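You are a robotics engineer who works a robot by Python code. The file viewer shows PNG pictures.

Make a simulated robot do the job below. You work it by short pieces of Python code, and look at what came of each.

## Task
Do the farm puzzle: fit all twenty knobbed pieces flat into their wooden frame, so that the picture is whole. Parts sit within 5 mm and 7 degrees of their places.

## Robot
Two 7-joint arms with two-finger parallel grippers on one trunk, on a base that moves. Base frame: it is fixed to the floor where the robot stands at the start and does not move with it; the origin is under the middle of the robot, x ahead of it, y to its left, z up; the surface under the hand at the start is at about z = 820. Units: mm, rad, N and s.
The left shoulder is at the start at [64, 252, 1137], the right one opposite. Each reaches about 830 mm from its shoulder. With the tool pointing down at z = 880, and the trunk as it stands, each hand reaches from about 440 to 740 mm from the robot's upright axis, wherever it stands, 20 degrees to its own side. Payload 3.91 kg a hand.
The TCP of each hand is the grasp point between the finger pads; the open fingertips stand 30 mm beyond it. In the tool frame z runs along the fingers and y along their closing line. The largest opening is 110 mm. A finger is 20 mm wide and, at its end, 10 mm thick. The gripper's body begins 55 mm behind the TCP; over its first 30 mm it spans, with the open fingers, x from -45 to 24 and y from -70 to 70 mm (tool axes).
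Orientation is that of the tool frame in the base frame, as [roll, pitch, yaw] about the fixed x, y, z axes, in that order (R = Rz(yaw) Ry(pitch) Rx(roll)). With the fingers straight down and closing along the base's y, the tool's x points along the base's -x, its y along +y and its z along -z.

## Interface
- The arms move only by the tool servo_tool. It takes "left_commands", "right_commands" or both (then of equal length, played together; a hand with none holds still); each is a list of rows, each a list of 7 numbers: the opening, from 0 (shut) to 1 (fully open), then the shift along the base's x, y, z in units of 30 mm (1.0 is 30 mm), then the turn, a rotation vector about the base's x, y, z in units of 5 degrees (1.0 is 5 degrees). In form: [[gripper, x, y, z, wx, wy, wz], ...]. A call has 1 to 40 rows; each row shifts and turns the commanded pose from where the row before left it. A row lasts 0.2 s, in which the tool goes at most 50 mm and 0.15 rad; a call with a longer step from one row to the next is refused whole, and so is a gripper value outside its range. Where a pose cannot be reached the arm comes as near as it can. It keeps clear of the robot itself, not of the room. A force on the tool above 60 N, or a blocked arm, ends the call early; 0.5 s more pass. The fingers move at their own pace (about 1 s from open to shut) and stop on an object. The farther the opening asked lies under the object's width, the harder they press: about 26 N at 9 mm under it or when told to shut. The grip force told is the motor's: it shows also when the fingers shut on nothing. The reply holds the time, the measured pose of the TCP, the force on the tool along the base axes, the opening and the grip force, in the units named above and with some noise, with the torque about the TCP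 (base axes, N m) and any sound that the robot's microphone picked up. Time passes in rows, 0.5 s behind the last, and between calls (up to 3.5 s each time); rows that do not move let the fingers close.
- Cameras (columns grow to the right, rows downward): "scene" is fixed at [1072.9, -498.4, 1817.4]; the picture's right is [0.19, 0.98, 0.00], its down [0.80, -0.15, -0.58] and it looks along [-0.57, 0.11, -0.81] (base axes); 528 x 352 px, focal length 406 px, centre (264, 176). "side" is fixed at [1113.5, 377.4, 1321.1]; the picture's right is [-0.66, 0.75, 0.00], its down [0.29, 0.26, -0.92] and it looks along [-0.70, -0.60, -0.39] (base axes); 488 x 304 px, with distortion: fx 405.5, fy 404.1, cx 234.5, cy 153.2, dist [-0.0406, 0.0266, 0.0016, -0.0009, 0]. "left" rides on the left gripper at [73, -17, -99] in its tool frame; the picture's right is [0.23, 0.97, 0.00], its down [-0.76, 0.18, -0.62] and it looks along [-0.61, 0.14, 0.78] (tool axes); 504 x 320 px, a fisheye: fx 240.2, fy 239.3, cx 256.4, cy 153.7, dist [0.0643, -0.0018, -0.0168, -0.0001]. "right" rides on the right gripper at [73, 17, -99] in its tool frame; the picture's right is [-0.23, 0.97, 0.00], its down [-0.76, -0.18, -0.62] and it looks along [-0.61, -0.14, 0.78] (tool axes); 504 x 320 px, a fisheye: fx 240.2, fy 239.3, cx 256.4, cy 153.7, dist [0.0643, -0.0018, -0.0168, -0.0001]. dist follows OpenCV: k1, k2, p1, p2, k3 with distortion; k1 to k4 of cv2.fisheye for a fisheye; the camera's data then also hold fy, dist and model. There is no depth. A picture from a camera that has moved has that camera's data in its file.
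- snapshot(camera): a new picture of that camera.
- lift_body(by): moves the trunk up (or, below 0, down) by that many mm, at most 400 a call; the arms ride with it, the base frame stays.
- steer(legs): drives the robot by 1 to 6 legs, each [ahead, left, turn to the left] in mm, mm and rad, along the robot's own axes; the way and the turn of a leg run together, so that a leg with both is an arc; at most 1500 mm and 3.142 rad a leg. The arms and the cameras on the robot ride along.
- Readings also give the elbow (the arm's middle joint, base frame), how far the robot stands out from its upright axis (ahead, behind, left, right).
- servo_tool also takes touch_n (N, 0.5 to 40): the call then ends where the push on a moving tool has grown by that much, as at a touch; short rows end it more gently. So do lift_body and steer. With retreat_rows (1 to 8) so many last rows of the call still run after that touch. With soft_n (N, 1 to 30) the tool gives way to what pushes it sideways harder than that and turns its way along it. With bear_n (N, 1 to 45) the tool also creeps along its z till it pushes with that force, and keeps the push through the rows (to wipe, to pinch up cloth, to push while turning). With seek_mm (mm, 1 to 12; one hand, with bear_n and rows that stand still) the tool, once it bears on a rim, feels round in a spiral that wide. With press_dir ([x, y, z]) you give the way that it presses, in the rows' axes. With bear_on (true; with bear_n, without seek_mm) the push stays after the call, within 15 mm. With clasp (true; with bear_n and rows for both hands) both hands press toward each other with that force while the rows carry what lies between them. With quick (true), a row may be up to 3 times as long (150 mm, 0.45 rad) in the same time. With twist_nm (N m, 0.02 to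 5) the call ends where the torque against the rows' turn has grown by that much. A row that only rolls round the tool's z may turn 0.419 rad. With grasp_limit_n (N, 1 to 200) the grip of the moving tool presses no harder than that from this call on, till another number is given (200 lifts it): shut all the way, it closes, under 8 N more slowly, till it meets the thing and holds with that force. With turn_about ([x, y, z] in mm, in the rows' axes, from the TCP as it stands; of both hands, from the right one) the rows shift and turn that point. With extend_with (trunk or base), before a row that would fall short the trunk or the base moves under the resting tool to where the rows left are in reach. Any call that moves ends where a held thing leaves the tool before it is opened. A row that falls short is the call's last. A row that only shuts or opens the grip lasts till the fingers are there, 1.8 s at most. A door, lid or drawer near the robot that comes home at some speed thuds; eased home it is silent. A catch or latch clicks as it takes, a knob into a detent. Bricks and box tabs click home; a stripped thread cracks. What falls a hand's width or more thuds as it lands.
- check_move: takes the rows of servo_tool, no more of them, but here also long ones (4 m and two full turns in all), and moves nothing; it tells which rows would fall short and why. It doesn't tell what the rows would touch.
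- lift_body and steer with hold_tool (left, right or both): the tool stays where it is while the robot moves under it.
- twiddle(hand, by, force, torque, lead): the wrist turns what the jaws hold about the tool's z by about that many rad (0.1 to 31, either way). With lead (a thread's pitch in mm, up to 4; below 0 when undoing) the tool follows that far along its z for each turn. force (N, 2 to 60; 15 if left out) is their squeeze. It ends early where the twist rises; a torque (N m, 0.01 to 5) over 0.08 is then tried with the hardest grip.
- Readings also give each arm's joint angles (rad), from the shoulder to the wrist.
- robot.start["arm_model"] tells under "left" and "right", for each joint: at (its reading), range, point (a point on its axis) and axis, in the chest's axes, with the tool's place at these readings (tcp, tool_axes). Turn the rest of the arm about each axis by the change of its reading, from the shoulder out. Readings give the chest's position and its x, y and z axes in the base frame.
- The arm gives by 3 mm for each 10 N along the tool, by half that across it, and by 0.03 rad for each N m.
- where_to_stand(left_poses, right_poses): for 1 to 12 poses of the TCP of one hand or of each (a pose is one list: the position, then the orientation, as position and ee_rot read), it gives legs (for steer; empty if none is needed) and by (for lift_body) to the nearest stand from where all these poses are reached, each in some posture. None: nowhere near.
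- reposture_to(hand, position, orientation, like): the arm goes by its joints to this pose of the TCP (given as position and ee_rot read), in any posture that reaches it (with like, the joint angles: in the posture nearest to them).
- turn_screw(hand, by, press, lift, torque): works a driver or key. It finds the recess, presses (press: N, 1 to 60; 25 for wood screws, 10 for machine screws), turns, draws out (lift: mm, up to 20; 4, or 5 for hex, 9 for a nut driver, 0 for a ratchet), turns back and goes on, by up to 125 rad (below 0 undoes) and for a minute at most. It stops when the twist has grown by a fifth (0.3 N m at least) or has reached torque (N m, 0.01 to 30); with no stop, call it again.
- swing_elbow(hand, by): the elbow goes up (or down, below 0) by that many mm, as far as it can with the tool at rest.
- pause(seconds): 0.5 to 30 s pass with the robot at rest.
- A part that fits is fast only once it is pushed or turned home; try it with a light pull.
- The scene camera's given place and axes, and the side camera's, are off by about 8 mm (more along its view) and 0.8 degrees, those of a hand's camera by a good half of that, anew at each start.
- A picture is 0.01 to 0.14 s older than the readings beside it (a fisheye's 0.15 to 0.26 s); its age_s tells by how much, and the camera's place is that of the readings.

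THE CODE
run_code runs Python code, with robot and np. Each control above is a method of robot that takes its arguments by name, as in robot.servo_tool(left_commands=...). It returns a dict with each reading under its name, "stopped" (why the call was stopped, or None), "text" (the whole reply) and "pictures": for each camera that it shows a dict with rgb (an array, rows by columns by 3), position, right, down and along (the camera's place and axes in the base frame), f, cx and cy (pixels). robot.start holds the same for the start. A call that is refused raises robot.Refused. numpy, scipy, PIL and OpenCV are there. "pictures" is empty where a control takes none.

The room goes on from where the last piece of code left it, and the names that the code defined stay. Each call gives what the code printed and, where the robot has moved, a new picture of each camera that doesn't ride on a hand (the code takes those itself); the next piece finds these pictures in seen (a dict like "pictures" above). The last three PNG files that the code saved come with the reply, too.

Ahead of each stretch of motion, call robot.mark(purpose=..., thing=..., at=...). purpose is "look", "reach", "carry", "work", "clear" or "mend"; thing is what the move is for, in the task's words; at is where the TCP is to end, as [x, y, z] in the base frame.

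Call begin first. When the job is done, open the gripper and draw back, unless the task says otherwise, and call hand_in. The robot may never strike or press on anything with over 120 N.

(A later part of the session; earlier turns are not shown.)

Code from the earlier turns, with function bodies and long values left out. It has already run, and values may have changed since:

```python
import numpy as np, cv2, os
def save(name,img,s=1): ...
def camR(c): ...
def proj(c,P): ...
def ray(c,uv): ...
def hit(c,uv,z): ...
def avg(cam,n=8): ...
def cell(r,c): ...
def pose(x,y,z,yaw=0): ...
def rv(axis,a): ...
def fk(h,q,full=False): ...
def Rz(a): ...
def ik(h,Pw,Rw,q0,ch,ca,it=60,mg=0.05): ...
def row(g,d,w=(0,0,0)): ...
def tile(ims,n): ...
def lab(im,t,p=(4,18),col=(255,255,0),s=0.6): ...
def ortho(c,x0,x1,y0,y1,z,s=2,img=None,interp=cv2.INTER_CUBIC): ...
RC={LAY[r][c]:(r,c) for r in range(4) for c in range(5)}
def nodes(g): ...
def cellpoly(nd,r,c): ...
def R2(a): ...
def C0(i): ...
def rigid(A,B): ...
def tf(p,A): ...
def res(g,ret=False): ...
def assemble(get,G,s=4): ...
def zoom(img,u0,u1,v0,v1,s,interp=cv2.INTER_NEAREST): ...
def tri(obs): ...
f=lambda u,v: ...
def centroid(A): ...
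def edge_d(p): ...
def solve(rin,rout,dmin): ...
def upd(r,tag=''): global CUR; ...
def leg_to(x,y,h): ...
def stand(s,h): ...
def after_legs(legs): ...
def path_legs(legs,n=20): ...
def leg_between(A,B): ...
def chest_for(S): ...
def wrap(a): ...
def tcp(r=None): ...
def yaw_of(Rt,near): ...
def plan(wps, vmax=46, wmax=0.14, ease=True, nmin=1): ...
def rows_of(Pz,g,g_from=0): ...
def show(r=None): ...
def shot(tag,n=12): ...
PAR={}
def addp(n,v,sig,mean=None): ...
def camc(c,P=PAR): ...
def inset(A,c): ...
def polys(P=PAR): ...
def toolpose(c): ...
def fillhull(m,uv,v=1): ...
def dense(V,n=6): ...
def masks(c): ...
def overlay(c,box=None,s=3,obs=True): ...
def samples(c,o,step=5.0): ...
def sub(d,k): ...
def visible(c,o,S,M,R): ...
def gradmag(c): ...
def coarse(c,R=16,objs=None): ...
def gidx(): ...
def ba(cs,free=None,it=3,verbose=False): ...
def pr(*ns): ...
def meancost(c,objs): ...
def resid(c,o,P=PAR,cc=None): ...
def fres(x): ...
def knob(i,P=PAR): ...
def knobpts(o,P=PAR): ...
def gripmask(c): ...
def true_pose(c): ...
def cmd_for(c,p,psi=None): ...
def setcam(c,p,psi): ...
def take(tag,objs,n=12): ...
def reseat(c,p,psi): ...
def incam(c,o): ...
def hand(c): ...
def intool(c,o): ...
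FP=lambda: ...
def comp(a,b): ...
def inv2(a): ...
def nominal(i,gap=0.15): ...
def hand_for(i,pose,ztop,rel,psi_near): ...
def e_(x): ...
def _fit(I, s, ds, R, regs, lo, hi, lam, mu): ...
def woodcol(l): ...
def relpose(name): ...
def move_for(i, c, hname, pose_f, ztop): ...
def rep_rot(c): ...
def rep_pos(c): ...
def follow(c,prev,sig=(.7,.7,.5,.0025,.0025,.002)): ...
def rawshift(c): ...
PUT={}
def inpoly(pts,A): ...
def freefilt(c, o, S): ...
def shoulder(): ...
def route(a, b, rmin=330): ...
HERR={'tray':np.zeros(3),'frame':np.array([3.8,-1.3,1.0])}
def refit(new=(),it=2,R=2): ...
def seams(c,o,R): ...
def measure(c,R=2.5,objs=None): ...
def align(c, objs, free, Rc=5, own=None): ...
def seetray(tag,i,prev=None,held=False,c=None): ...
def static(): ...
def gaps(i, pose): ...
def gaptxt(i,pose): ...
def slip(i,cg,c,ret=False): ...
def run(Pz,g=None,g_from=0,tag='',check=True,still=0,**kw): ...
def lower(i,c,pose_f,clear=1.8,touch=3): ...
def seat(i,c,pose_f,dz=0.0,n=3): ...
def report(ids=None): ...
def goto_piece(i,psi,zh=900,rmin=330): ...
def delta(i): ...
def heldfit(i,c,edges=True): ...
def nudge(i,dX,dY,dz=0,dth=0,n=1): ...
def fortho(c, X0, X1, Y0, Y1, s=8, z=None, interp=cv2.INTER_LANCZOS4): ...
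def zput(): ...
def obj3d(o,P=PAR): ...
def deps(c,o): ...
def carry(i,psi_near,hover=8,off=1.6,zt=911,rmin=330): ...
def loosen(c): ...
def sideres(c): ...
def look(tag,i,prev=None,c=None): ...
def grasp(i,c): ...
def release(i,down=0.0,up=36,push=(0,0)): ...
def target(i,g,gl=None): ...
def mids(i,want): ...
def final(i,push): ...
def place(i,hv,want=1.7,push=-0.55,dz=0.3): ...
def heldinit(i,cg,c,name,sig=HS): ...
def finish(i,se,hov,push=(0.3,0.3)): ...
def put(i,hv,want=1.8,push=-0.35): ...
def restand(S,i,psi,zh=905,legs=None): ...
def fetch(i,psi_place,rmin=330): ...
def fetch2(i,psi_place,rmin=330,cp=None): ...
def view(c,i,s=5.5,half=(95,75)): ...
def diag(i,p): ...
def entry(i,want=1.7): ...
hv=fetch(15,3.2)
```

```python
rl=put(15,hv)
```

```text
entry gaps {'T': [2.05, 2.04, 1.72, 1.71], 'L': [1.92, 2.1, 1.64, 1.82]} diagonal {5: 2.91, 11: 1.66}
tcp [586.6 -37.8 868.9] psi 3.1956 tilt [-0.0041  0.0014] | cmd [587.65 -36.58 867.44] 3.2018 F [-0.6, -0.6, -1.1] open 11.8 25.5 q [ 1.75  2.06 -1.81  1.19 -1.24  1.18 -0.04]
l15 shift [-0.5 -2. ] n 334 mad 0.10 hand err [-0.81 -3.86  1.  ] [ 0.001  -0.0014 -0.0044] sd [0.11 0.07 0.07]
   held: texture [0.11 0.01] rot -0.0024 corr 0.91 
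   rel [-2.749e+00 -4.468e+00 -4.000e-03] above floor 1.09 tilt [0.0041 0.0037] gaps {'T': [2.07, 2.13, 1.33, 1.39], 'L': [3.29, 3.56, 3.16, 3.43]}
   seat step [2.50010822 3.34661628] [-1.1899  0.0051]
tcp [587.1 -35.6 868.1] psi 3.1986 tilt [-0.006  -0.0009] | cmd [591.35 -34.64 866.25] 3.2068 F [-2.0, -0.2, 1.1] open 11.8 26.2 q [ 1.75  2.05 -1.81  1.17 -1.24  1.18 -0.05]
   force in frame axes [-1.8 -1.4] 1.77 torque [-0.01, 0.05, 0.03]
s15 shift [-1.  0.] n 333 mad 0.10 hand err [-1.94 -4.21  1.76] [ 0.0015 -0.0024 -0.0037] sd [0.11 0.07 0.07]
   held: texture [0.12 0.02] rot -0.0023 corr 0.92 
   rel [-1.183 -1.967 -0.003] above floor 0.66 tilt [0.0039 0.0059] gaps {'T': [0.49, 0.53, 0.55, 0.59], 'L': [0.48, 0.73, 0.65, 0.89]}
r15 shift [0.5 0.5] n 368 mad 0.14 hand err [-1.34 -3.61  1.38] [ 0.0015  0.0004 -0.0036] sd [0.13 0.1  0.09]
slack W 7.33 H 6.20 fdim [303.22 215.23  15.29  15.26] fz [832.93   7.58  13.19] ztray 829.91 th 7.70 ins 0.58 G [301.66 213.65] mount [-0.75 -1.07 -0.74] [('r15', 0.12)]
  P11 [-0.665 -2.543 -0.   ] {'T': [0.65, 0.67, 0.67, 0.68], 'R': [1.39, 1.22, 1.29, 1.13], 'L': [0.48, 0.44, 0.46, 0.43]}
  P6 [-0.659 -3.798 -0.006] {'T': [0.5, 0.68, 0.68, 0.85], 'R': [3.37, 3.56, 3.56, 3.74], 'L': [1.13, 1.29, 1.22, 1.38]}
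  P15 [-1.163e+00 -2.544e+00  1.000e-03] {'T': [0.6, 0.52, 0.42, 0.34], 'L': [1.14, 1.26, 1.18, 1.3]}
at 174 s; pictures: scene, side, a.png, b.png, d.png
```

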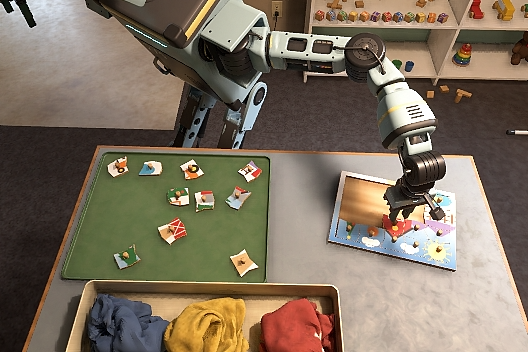

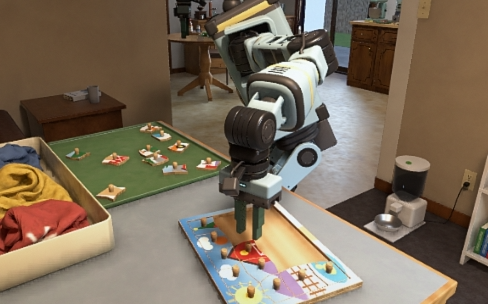

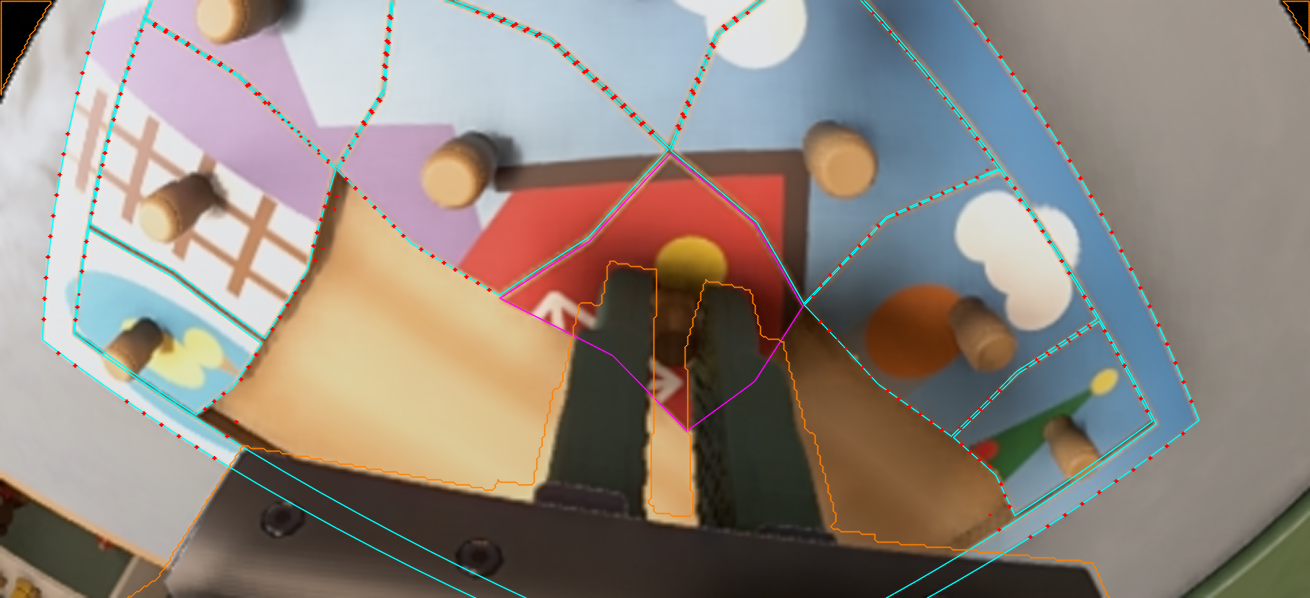

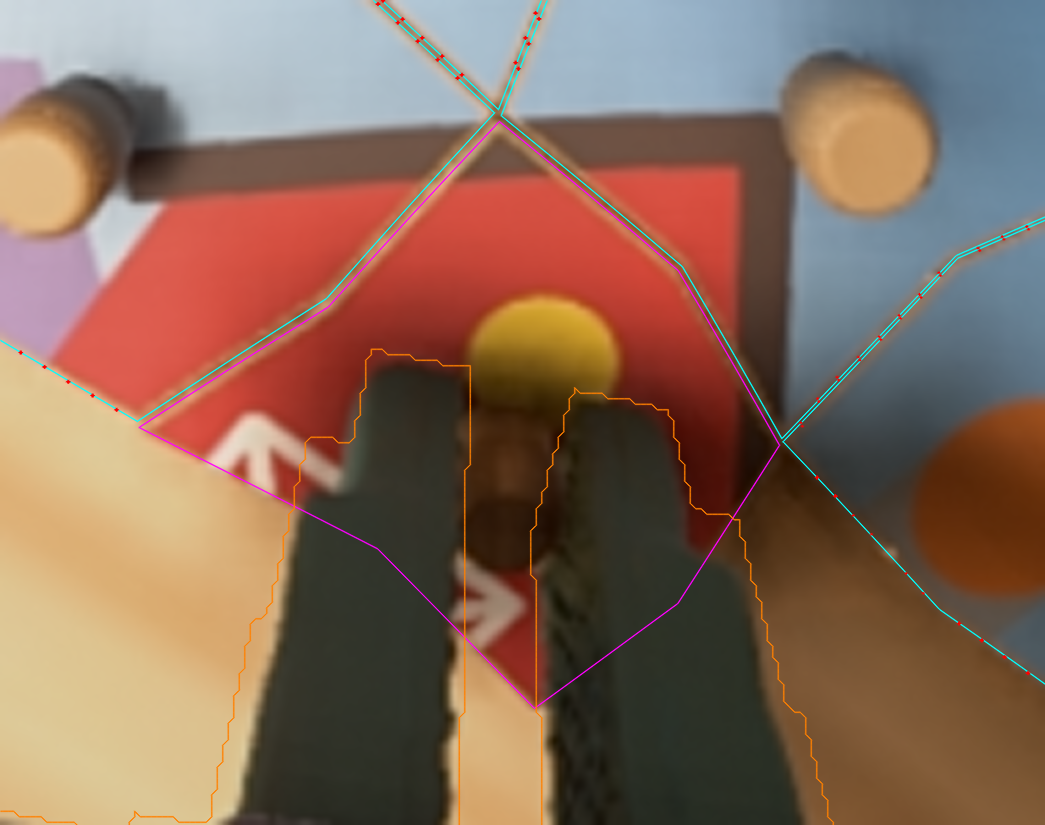

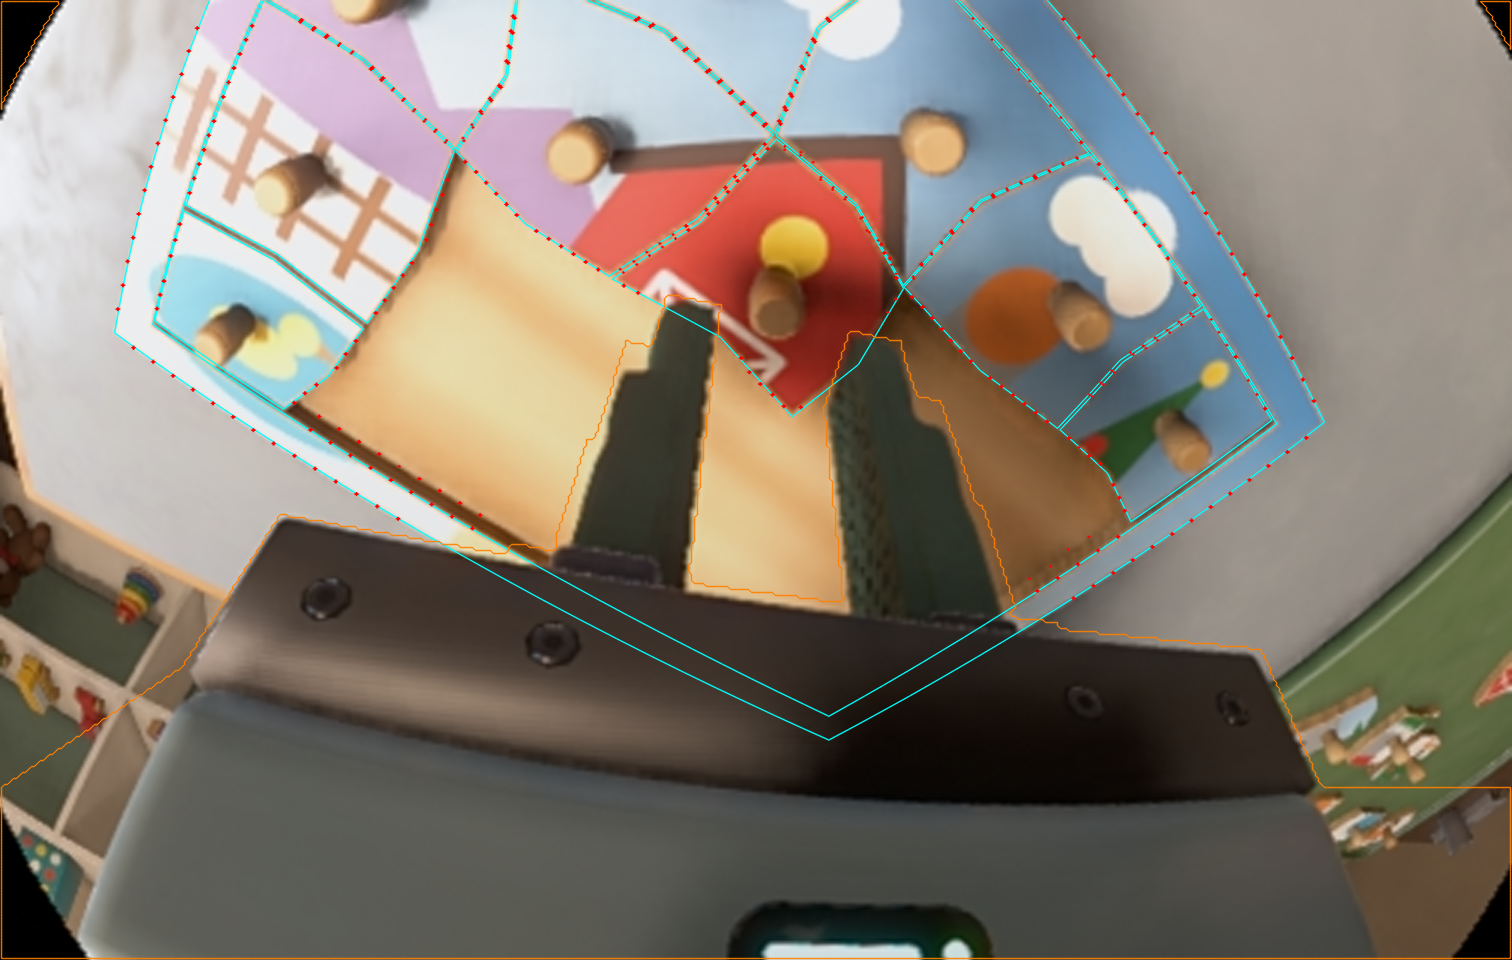

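```python
import inspect
print([ (i,round(delta(i),2)) for i in (9,16,4,12,8,7,1,19,0,2)])
```

```text
[(9, np.float64(-1.25)), (16, np.float64(-0.85)), (4, np.float64(-2.57)), (12, np.float64(-2.39)), (8, np.float64(-1.96)), (7, np.float64(2.71)), (1, np.float64(2.85)), (19, np.float64(-2.36)), (0, np.float64(2.33)), (2, np.float64(0.69))]
at 174 s; pictures: none, as the robot has not moved
```

```python
hv=fetch(9,2.85)
```

```text
12 rows to [ 417.22 -442.73  899.03    4.1 ]
tcp [ 412.9 -440.8  899.7] psi 4.0986 tilt [ 0.0031 -0.0071] | cmd [ 417.22 -442.73  899.03] 4.1043 F [-0.2, 0.6, 0.1] open 31.7 0.1 q [ 1.45  1.82 -1.26  2.48 -1.69  1.3   2.51]
pre9 shift (np.float64(-2.5), np.float64(7.5)) n 154 mad 0.13 own n 33 mad 0.14 hand err [1.75 0.89 0.02] [-0.0079 -0.0021 -0.0079]
correction [  2.95  -6.51 -36.24]
tcp [ 416.5 -449.2  863.8] psi 4.0986 tilt [-0.0008 -0.0056] | cmd [ 420.17 -449.24  862.79] 4.1043 F [0.2, -0.4, 0.8] open 11.8 26.2 q [ 1.39  1.75 -1.31  2.43 -1.8   1.23  2.55]
g9 shift (np.float64(0.5), np.float64(-0.5)) n 151 mad 0.16 own n 61 mad 0.11 hand err [ 2.53 -0.21  0.66] [-0.0066 -0.0001 -0.0072]
slack W 7.36 H 6.25 fdim [303.27 215.23  15.28  15.26] fz [832.92   7.58  13.19] ztray 829.90 th 7.71 ins 0.59 G [301.79 213.68] mount [-0.74 -1.09 -0.74] [('pre9', 0.13), ('g9', 0.13)]
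moved [ 0.759 -0.428  0.002] knob off [ 0.55 -0.33  0.63]
   entry gaps {'T': [1.7, 1.68, 2.07, 2.04], 'L': [2.17, 2.2, 1.66, 1.7]} diagonal {10: 3.61, 6: 2.12}
17 rows to [557.21 -92.76 880.33   2.84]
tcp [556.  -93.7 881.7] psi 2.8366 tilt [-0.0014 -0.0012] | cmd [557.21 -92.76 880.33] 2.8401 F [0.7, 0.0, -0.8] open 11.8 25.7 q [ 1.66  2.18 -1.71  1.52 -1.32  1.14 -0.17]
h9 shift [ 0.  -1.5] n 336 mad 0.12 hand err [-0.33 -4.22  1.47] [ 0.0004  0.0018 -0.0038] sd [0.11 0.09 0.06]
   held: texture [-0.18  0.03] rot 0.0044 corr 0.97 (edges would give [ 0.21  -0.028  0.002] n 56 mad 0.14)
   rel [-2.386e+00 -6.394e+00 -6.000e-03] above floor 14.49 tilt [ 0.0024 -0.0031] gaps {'T': [1.26, 1.43, 2.16, 2.33], 'L': [3.71, 3.89, 3.37, 3.55]}
at 183 s; pictures: scene, side, c.png, a.png, b.png
```

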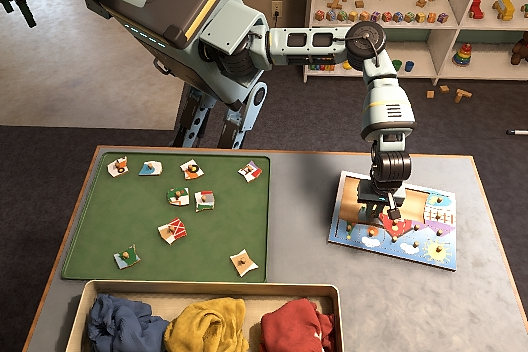

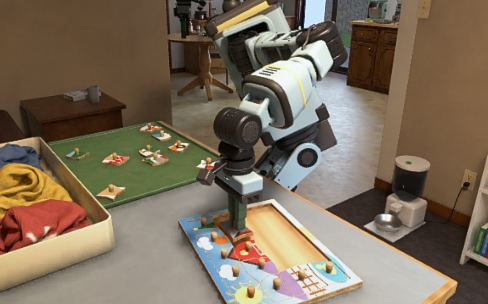

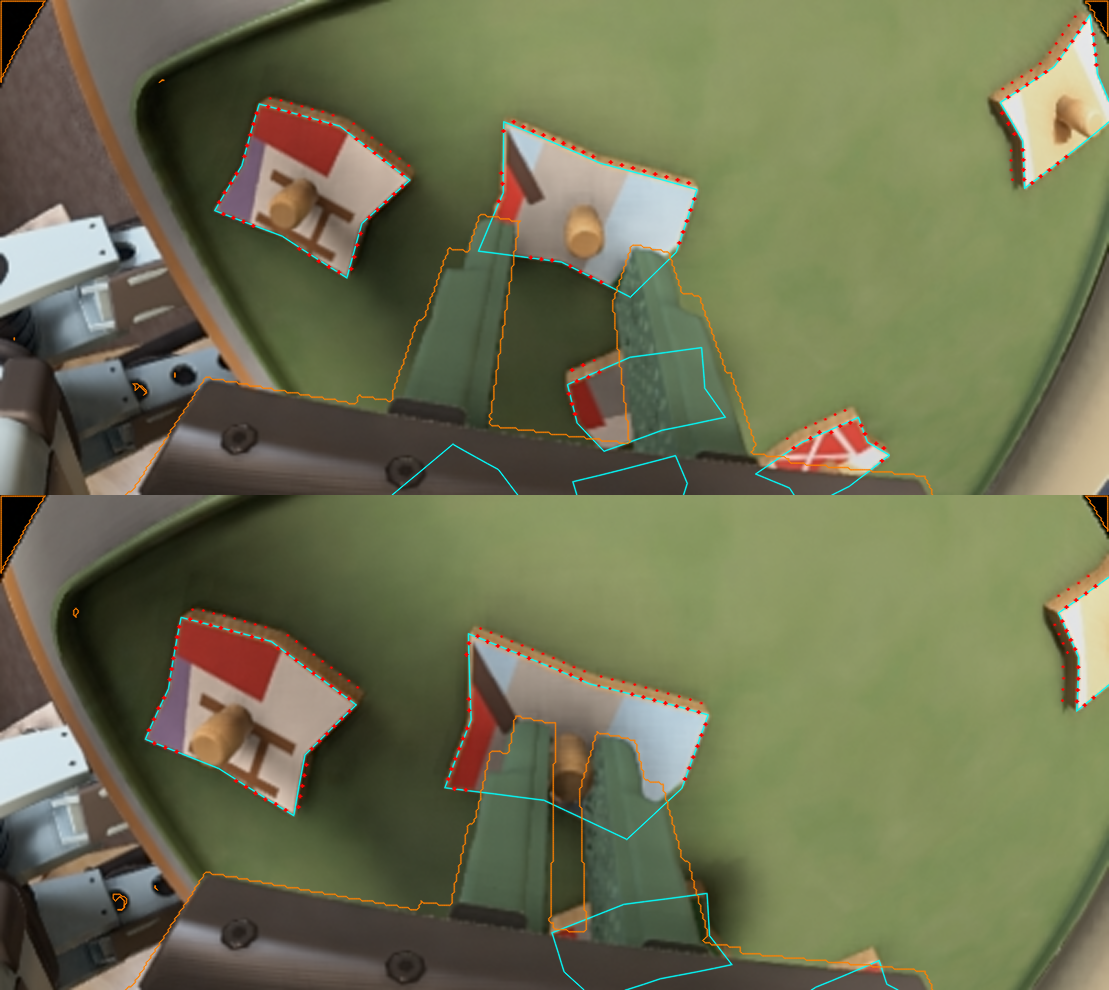

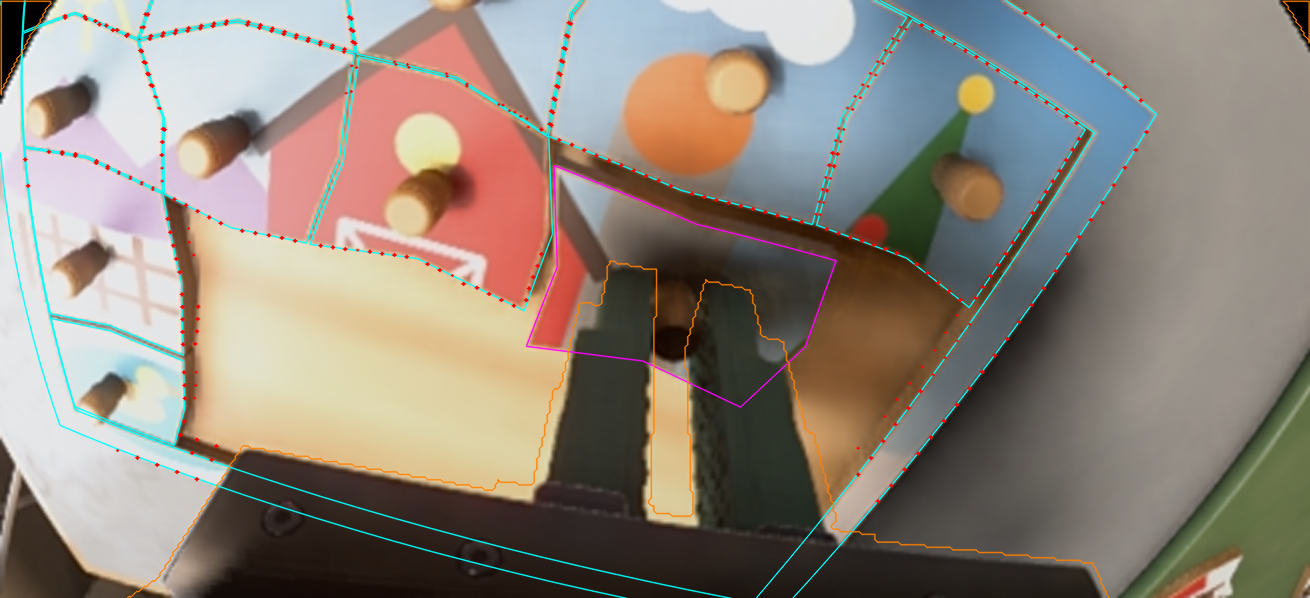

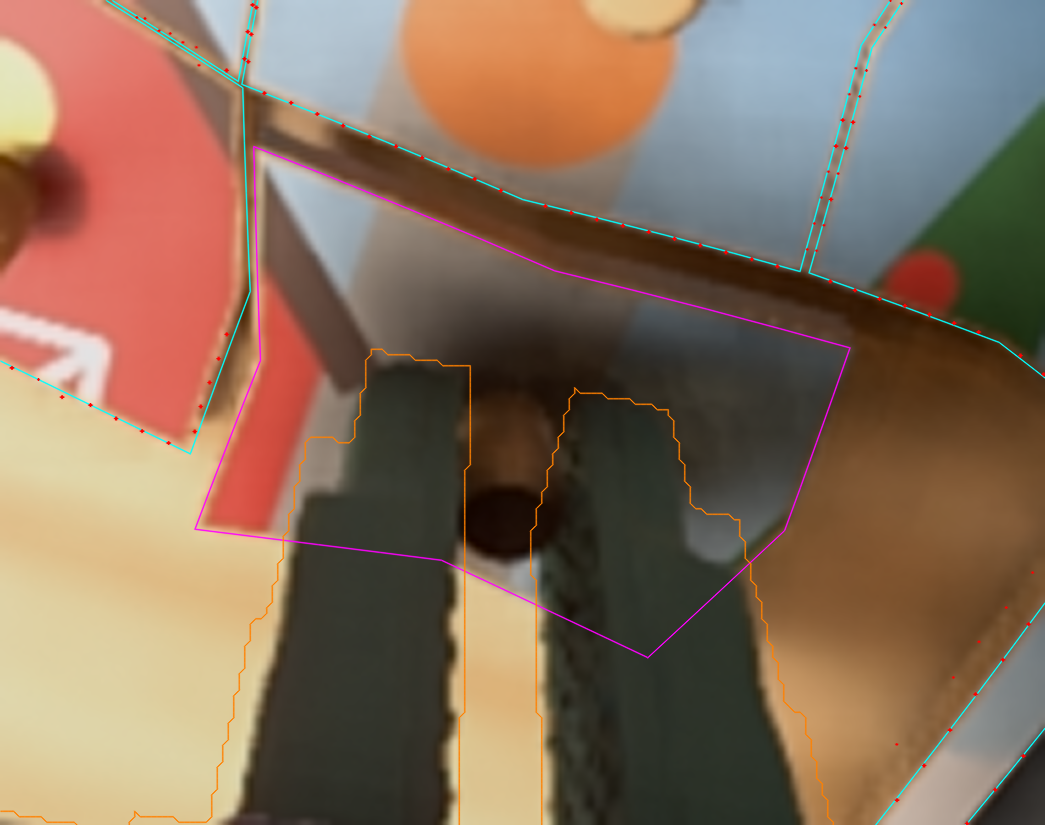

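```python
rl=put(9,hv)
```

```text
entry gaps {'T': [1.7, 1.68, 2.07, 2.04], 'L': [2.17, 2.2, 1.66, 1.7]} diagonal {10: 3.61, 6: 2.12}
tcp [556.3 -90.7 869.1] psi 2.8446 tilt [-0.003  -0.0029] | cmd [557.87 -91.18 868.04] 2.8458 F [0.6, -0.5, -0.6] open 11.8 26.3 q [ 1.67  2.16 -1.75  1.51 -1.31  1.11 -0.17]
l9 shift [-1.  0.] n 313 mad 0.14 hand err [-0.83 -3.82  1.35] [-0.0004  0.0028 -0.0046] sd [0.1  0.08 0.06]
   held: texture [-0.26  0.02] rot 0.0065 corr 0.98 
   rel [-3.170e+00 -4.594e+00  3.000e-03] above floor 2.08 tilt [ 0.0012 -0.0035] gaps {'T': [2.51, 2.37, 2.73, 2.58], 'L': [2.22, 2.17, 1.35, 1.3]}
   seat step [2.77940883 2.40725145] [-2.1764 -0.0025]
tcp [558.2 -89.8 868.4] psi 2.8376 tilt [-0.0046 -0.0013] | cmd [561.41 -90.2  865.86] 2.8433 F [-2.7, 1.5, 0.7] open 11.8 26.2 q [ 1.67  2.15 -1.75  1.49 -1.31  1.11 -0.19]
   force in frame axes [-2.5  0.1] 1.16 torque [0.05, 0.06, 0.02]
s9 shift [-1.5 -0.5] n 322 mad 0.13 hand err [-1.75 -3.87  2.55] [-0.0001  0.001  -0.0054] sd [0.1  0.08 0.06]
   held: texture [-0.21  0.  ] rot 0.0067 corr 0.97 
   rel [-1.21  -2.621 -0.006] above floor 1.10 tilt [ 0.0026 -0.0013] gaps {'T': [0.38, 0.54, 0.58, 0.74], 'L': [-0.13, 0.04, 0.11, 0.28]}
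   pressed: force [-3.3  0.1] 1.3
r9 shift [1.5 0. ] n 377 mad 0.12 hand err [-0.5  -4.17  1.43] [ 0.0019  0.0009 -0.0059] sd [0.15 0.11 0.07]
slack W 7.67 H 6.33 fdim [303.53 215.27  15.28  15.26] fz [832.89   7.59  13.2 ] ztray 829.94 th 7.72 ins 0.60 G [301.91 213.78] mount [-0.75 -1.11 -0.75] [('r9', 0.1)]
  P6 [-0.693 -3.887 -0.006] {'T': [0.55, 0.71, 0.71, 0.87], 'R': [3.63, 3.8, 3.8, 3.97], 'L': [1.15, 1.29, 1.23, 1.37]}
  P15 [-1.140e+00 -2.493e+00 -1.000e-03] {'T': [0.54, 0.5, 0.41, 0.37], 'R': [0.41, 0.34, 0.29, 0.22], 'L': [0.98, 1.18, 1.11, 1.3]}
  P9 [-1.229 -2.794 -0.004] {'T': [0.45, 0.54, 0.59, 0.69], 'L': [0.22, 0.29, 0.34, 0.42]}
at 189 s; pictures: scene, side, a.png, b.png, d.png
```

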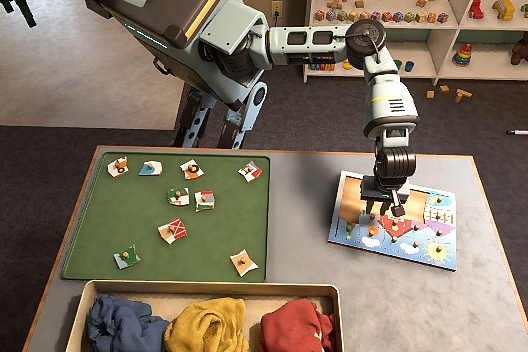

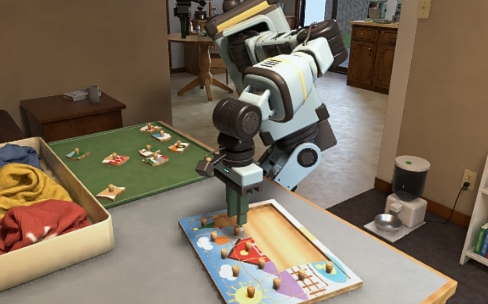

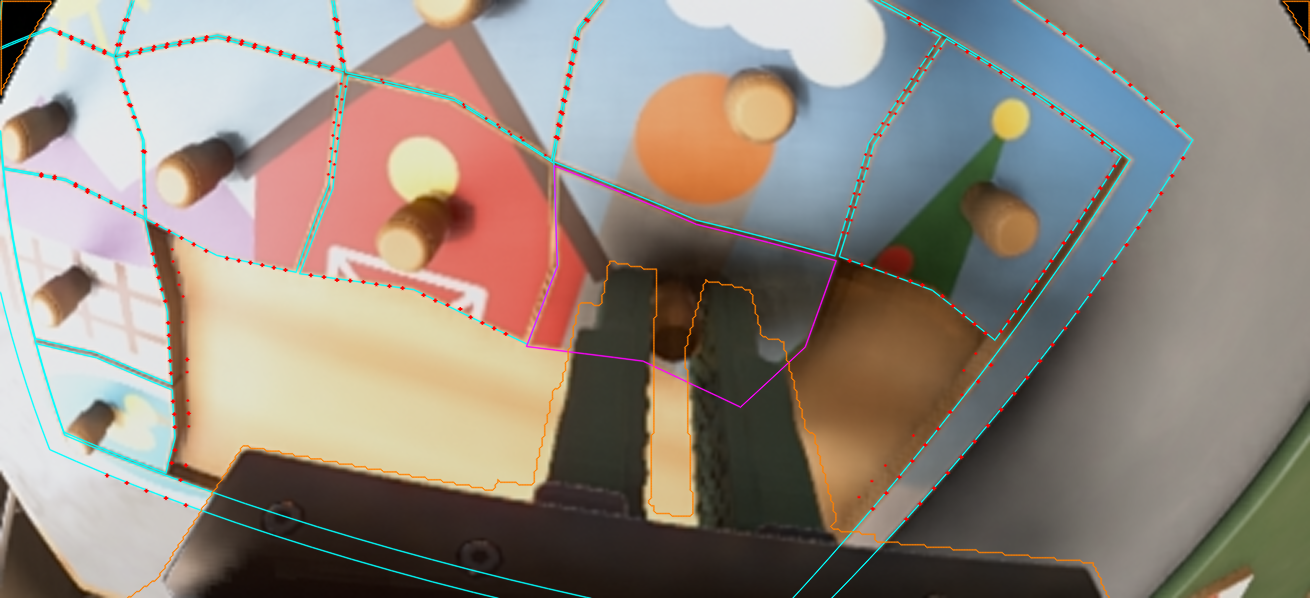

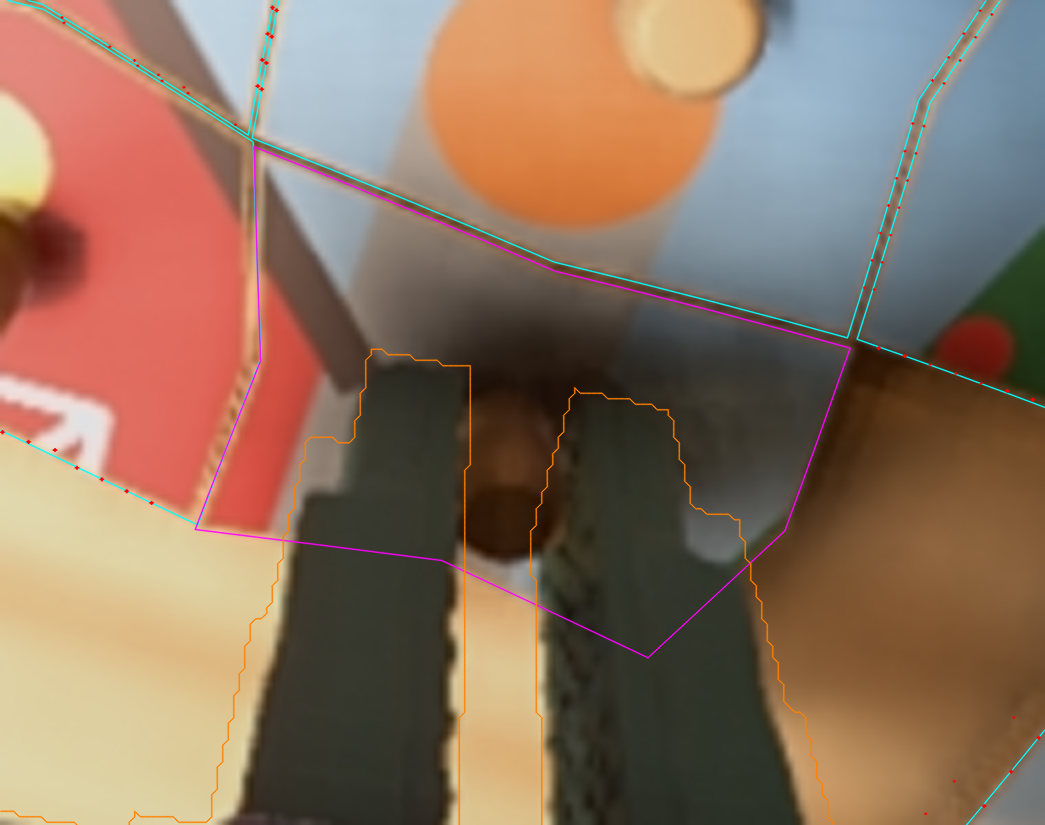

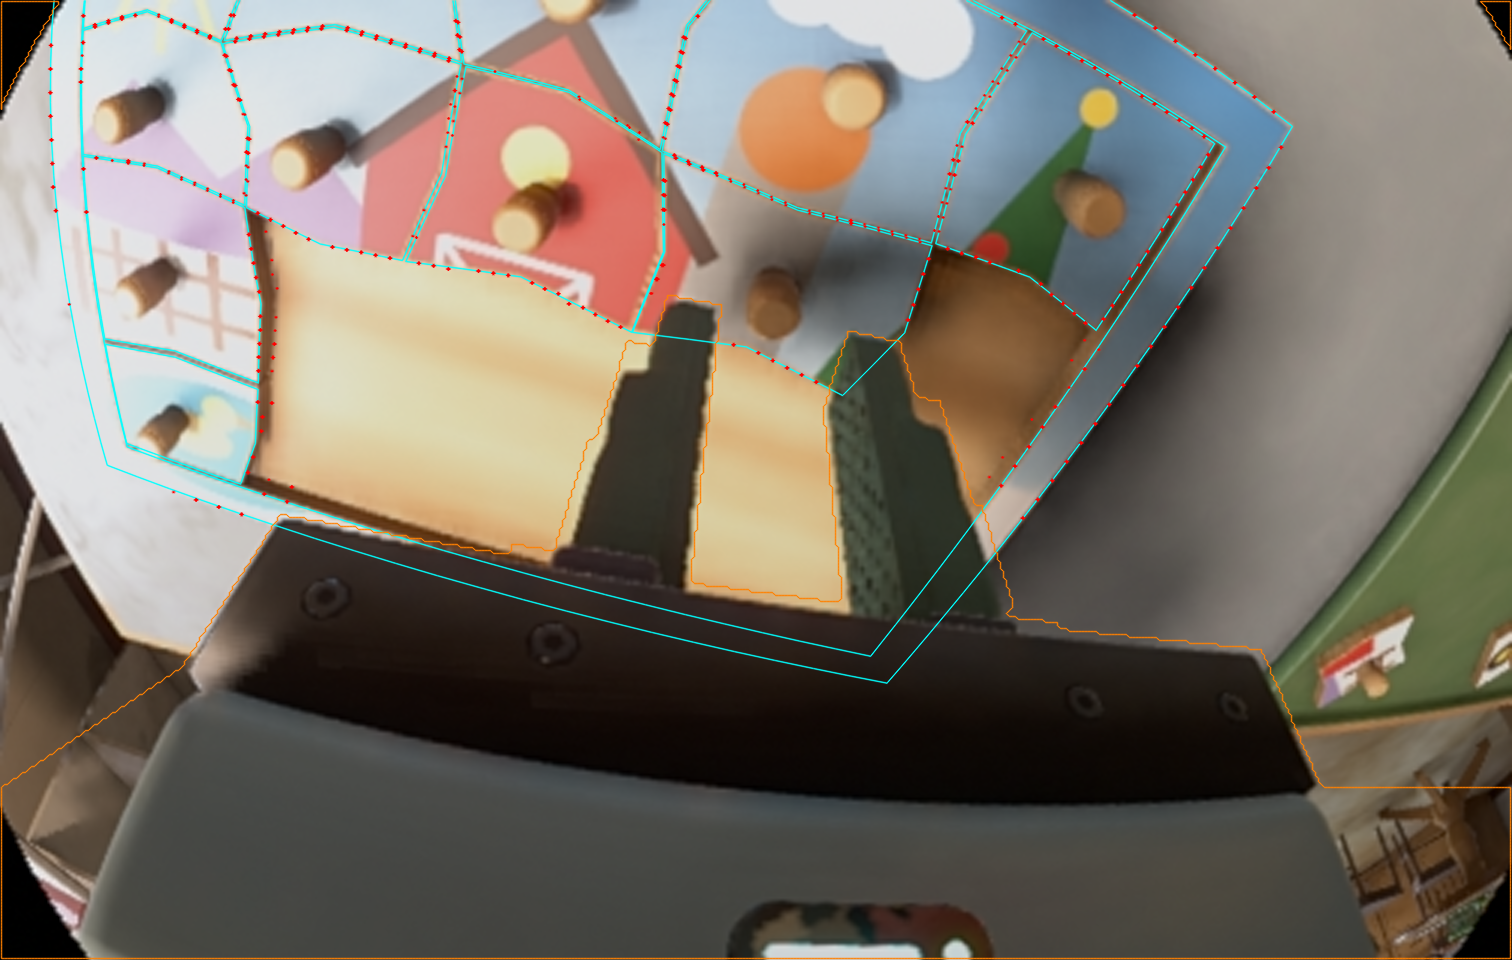

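```python
hv=fetch(16,3.0)
```

```text
17 rows to [ 551.85 -765.33  899.98    3.85]
tcp [ 550.8 -766.   901.2] psi 3.8446 tilt [-0.002  -0.0038] | cmd [ 551.85 -765.33  899.98] 3.8509 F [0.7, 0.1, -0.5] open 31.8 0.1 q [ 1.74  0.69 -1.18  1.3  -1.84  1.68  2.11]
pre16 shift (np.float64(4.0), np.float64(-2.5)) n 151 mad 0.13 own n 38 mad 0.17 hand err [ 5.48 -2.17  1.3 ] [-0.0039  0.0004 -0.0072]
correction [ -2.98   3.77 -38.45]
tcp [ 548.6 -761.6  864.3] psi 3.8466 tilt [-0.0005 -0.0025] | cmd [ 548.87 -761.57  861.53] 3.8509 F [0.4, 1.4, -0.1] open 12.0 26.2 q [ 1.67  0.7  -1.2   1.3  -1.87  1.62  2.11]
g16 shift (np.float64(1.5), np.float64(1.0)) n 138 mad 0.11 own n 35 mad 0.10 hand err [ 6.08 -1.4   0.89] [-0.0015  0.0004 -0.0067]
slack W 7.70 H 6.35 fdim [303.58 215.28  15.27  15.26] fz [832.88   7.58  13.2 ] ztray 829.94 th 7.71 ins 0.61 G [301.94 213.78] mount [-0.75 -1.11 -0.74] [('pre16', 0.12), ('g16', 0.11)]
moved [ 0.048  0.322 -0.006] knob off [-0.86  0.02 -0.37]
   entry gaps {'T': [2.18, 2.11, 1.68, 1.61], 'R': [2.49, 2.57, 2.57, 2.65], 'L': [2.63, 2.63, 2.05, 2.05]} diagonal {11: 3.37}
20 rows to [ 532.75 -144.85  879.91    3.  ]
tcp [ 531.8 -145.8  882.6] psi 2.9956 tilt [-0.0009  0.0007] | cmd [ 532.75 -144.85  879.91] 3.0004 F [0.2, 0.5, -0.5] open 12.0 25.8 q [ 1.6   2.22 -1.66  1.76 -1.37  1.09  0.19]
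h16 shift [ 0.  -0.5] n 257 mad 0.13 hand err [-0.05 -4.9   2.24] [ 0.0018  0.0012 -0.0047] sd [0.13 0.1  0.08]
   held: texture [-0.03 -0.08] rot 0.0000 corr 0.95 (edges would give [0.116 0.067 0.006] n 32 mad 0.30)
   rel [-2.444 -5.768 -0.01 ] above floor 15.90 tilt [ 0.0035 -0.0016] gaps {'T': [1.78, 1.89, 1.25, 1.37], 'R': [1.75, 1.98, 1.98, 2.22], 'L': [2.93, 3.09, 2.73, 2.9]}
at 199 s; pictures: scene, side, c.png, a.png, b.png
```

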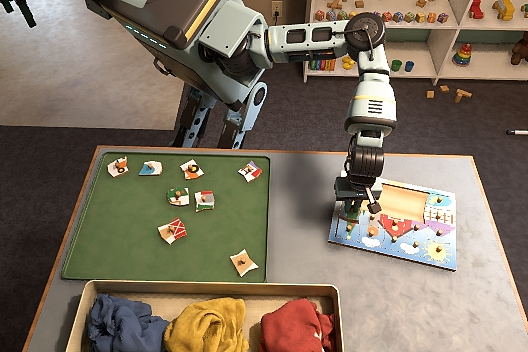

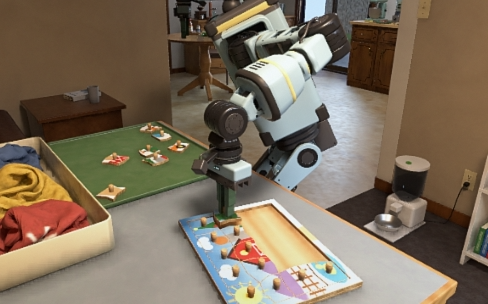

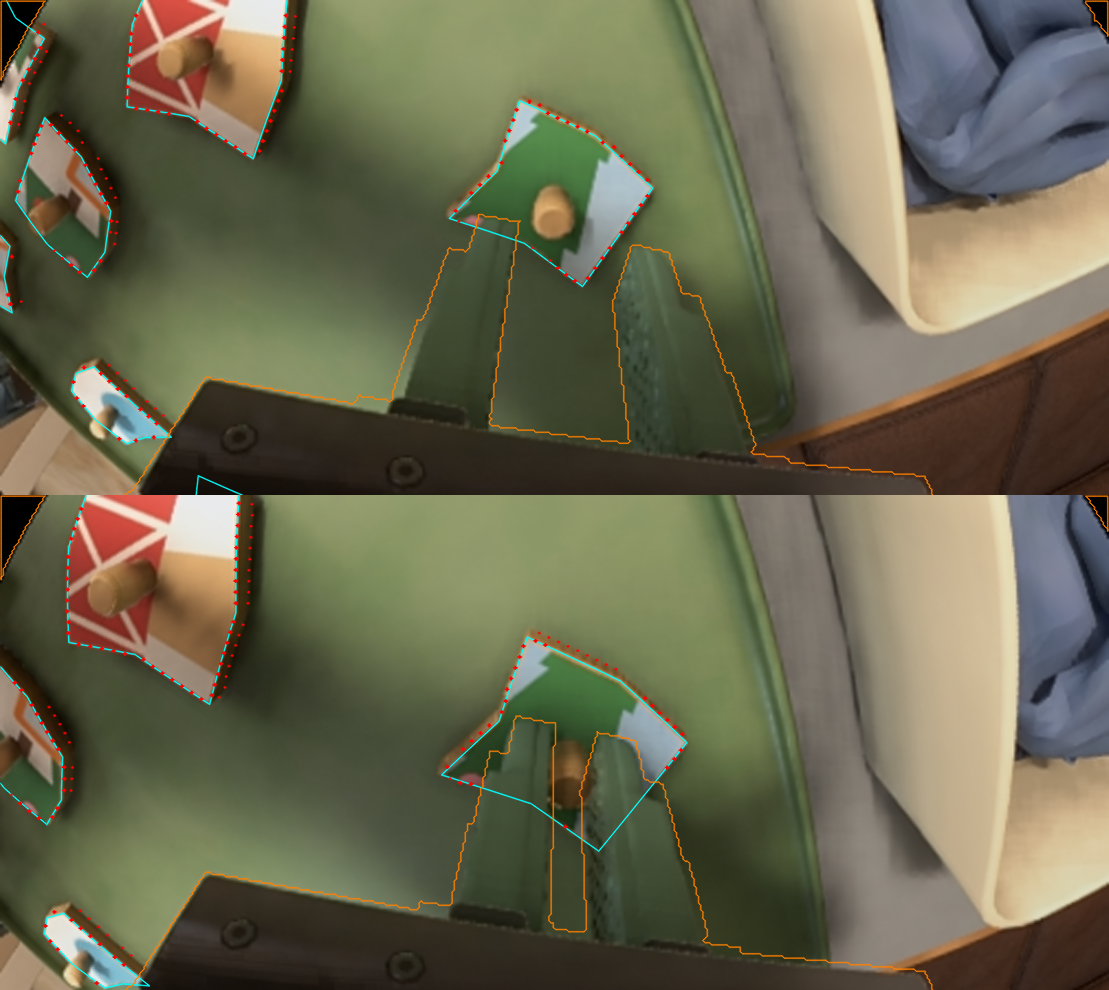

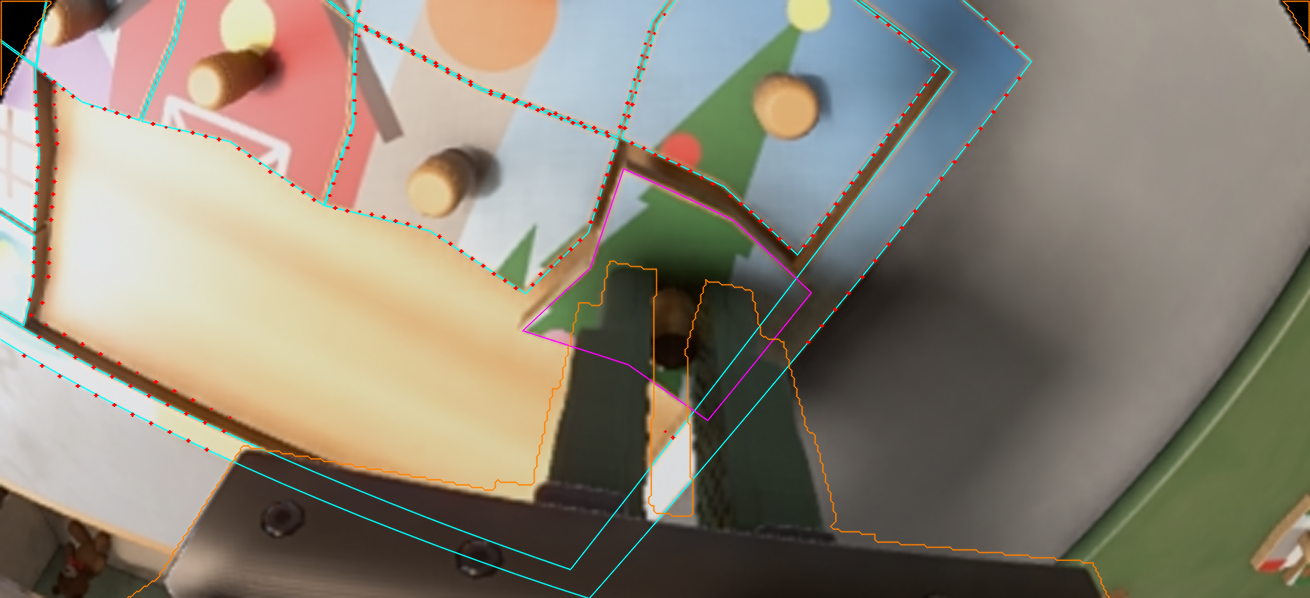

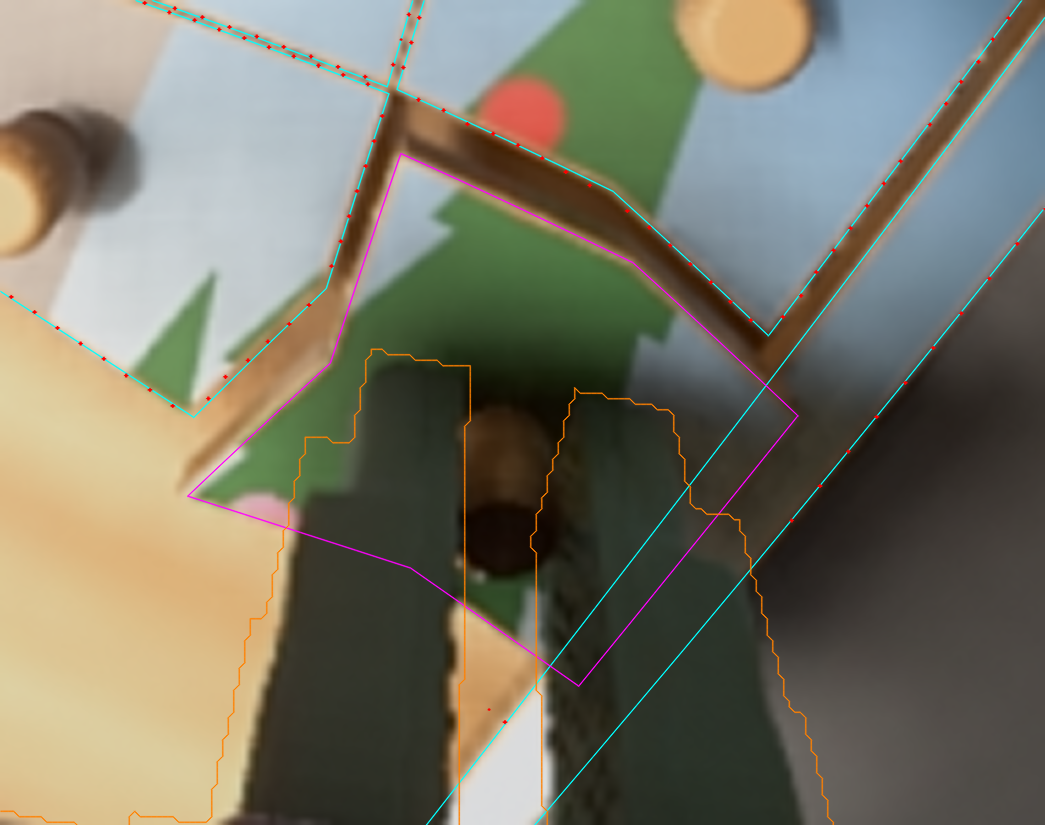

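```python
rl=put(16,hv)
```

```text
entry gaps {'T': [2.18, 2.11, 1.68, 1.61], 'R': [2.49, 2.57, 2.57, 2.65], 'L': [2.63, 2.63, 2.05, 2.05]} diagonal {11: 3.37}
tcp [ 531.  -146.   867.5] psi 3.0046 tilt [-0.0019 -0.0064] | cmd [ 532.79 -144.18  866.2 ] 3.0071 F [-0.1, 0.6, -0.2] open 12.0 25.8 q [ 1.6   2.21 -1.7   1.75 -1.37  1.05  0.19]
l16 shift [-1.   0.5] n 207 mad 0.11 hand err [-0.86 -4.38  2.05] [ 0.0018  0.0017 -0.0027] sd [0.14 0.12 0.09]
   held: texture [-0.03 -0.06] rot 0.0002 corr 0.96 
   rel [-3.644e+00 -5.294e+00 -1.000e-03] above floor 1.98 tilt [-0.0047  0.0006] gaps {'T': [3.15, 3.02, 2.55, 2.42], 'R': [2.39, 2.41, 2.41, 2.43], 'L': [3.11, 3.05, 2.03, 1.96]}
   seat step [3.07295135 0.620952  ] [-2.0833e+00  6.0000e-04]
tcp [ 534.  -144.2  865.7] psi 3.0066 tilt [-0.0036 -0.0041] | cmd [ 535.83 -144.94  864.12] 3.0077 F [-1.7, 2.2, -0.1] open 12.0 26.0 q [ 1.6   2.2  -1.7   1.74 -1.37  1.05  0.19]
   force in frame axes [-2.5  0.6] 1.22 torque [0.07, 0.06, 0.02]
s16 shift [-1.   0.5] n 212 mad 0.13 hand err [-1.2  -3.87  2.43] [ 0.002   0.0001 -0.0043] sd [0.14 0.12 0.09]
   held: texture [-0.02 -0.04] rot -0.0007 corr 0.95 
   rel [-1.142e+00 -4.248e+00 -1.000e-03] above floor 0.28 tilt [-0.0018  0.0007] gaps {'T': [0.59, 0.45, 0.33, 0.18], 'R': [3.44, 3.45, 3.45, 3.47], 'L': [1.41, 1.33, 1.45, 1.38]}
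r16 shift [ 0.5 -0.5] n 292 mad 0.14 hand err [-0.22 -4.16  2.57] [ 0.0005  0.0021 -0.005 ] sd [0.12 0.13 0.09]
slack W 7.74 H 6.40 fdim [303.6  215.3   15.28  15.27] fz [832.86   7.55  13.11] ztray 829.95 th 7.75 ins 0.61 G [302.01 213.82] mount [-0.74 -1.12 -0.74] [('r16', 0.14)]
  P15 [-1.178e+00 -2.580e+00 -2.000e-03] {'T': [0.54, 0.54, 0.41, 0.41], 'R': [0.38, 0.3, 0.21, 0.14], 'L': [0.99, 1.24, 1.18, 1.43]}
  P9 [-1.235 -2.804 -0.005] {'T': [0.43, 0.56, 0.62, 0.74], 'R': [1.4, 1.61, 1.55, 1.75], 'L': [0.13, 0.21, 0.3, 0.38]}
  P16 [-1.281e+00 -4.376e+00  3.000e-03] {'T': [0.81, 0.58, 0.46, 0.23], 'R': [3.42, 3.35, 3.35, 3.28], 'L': [1.75, 1.55, 1.61, 1.4]}
at 204 s; pictures: scene, side, a.png, b.png, d.png
```

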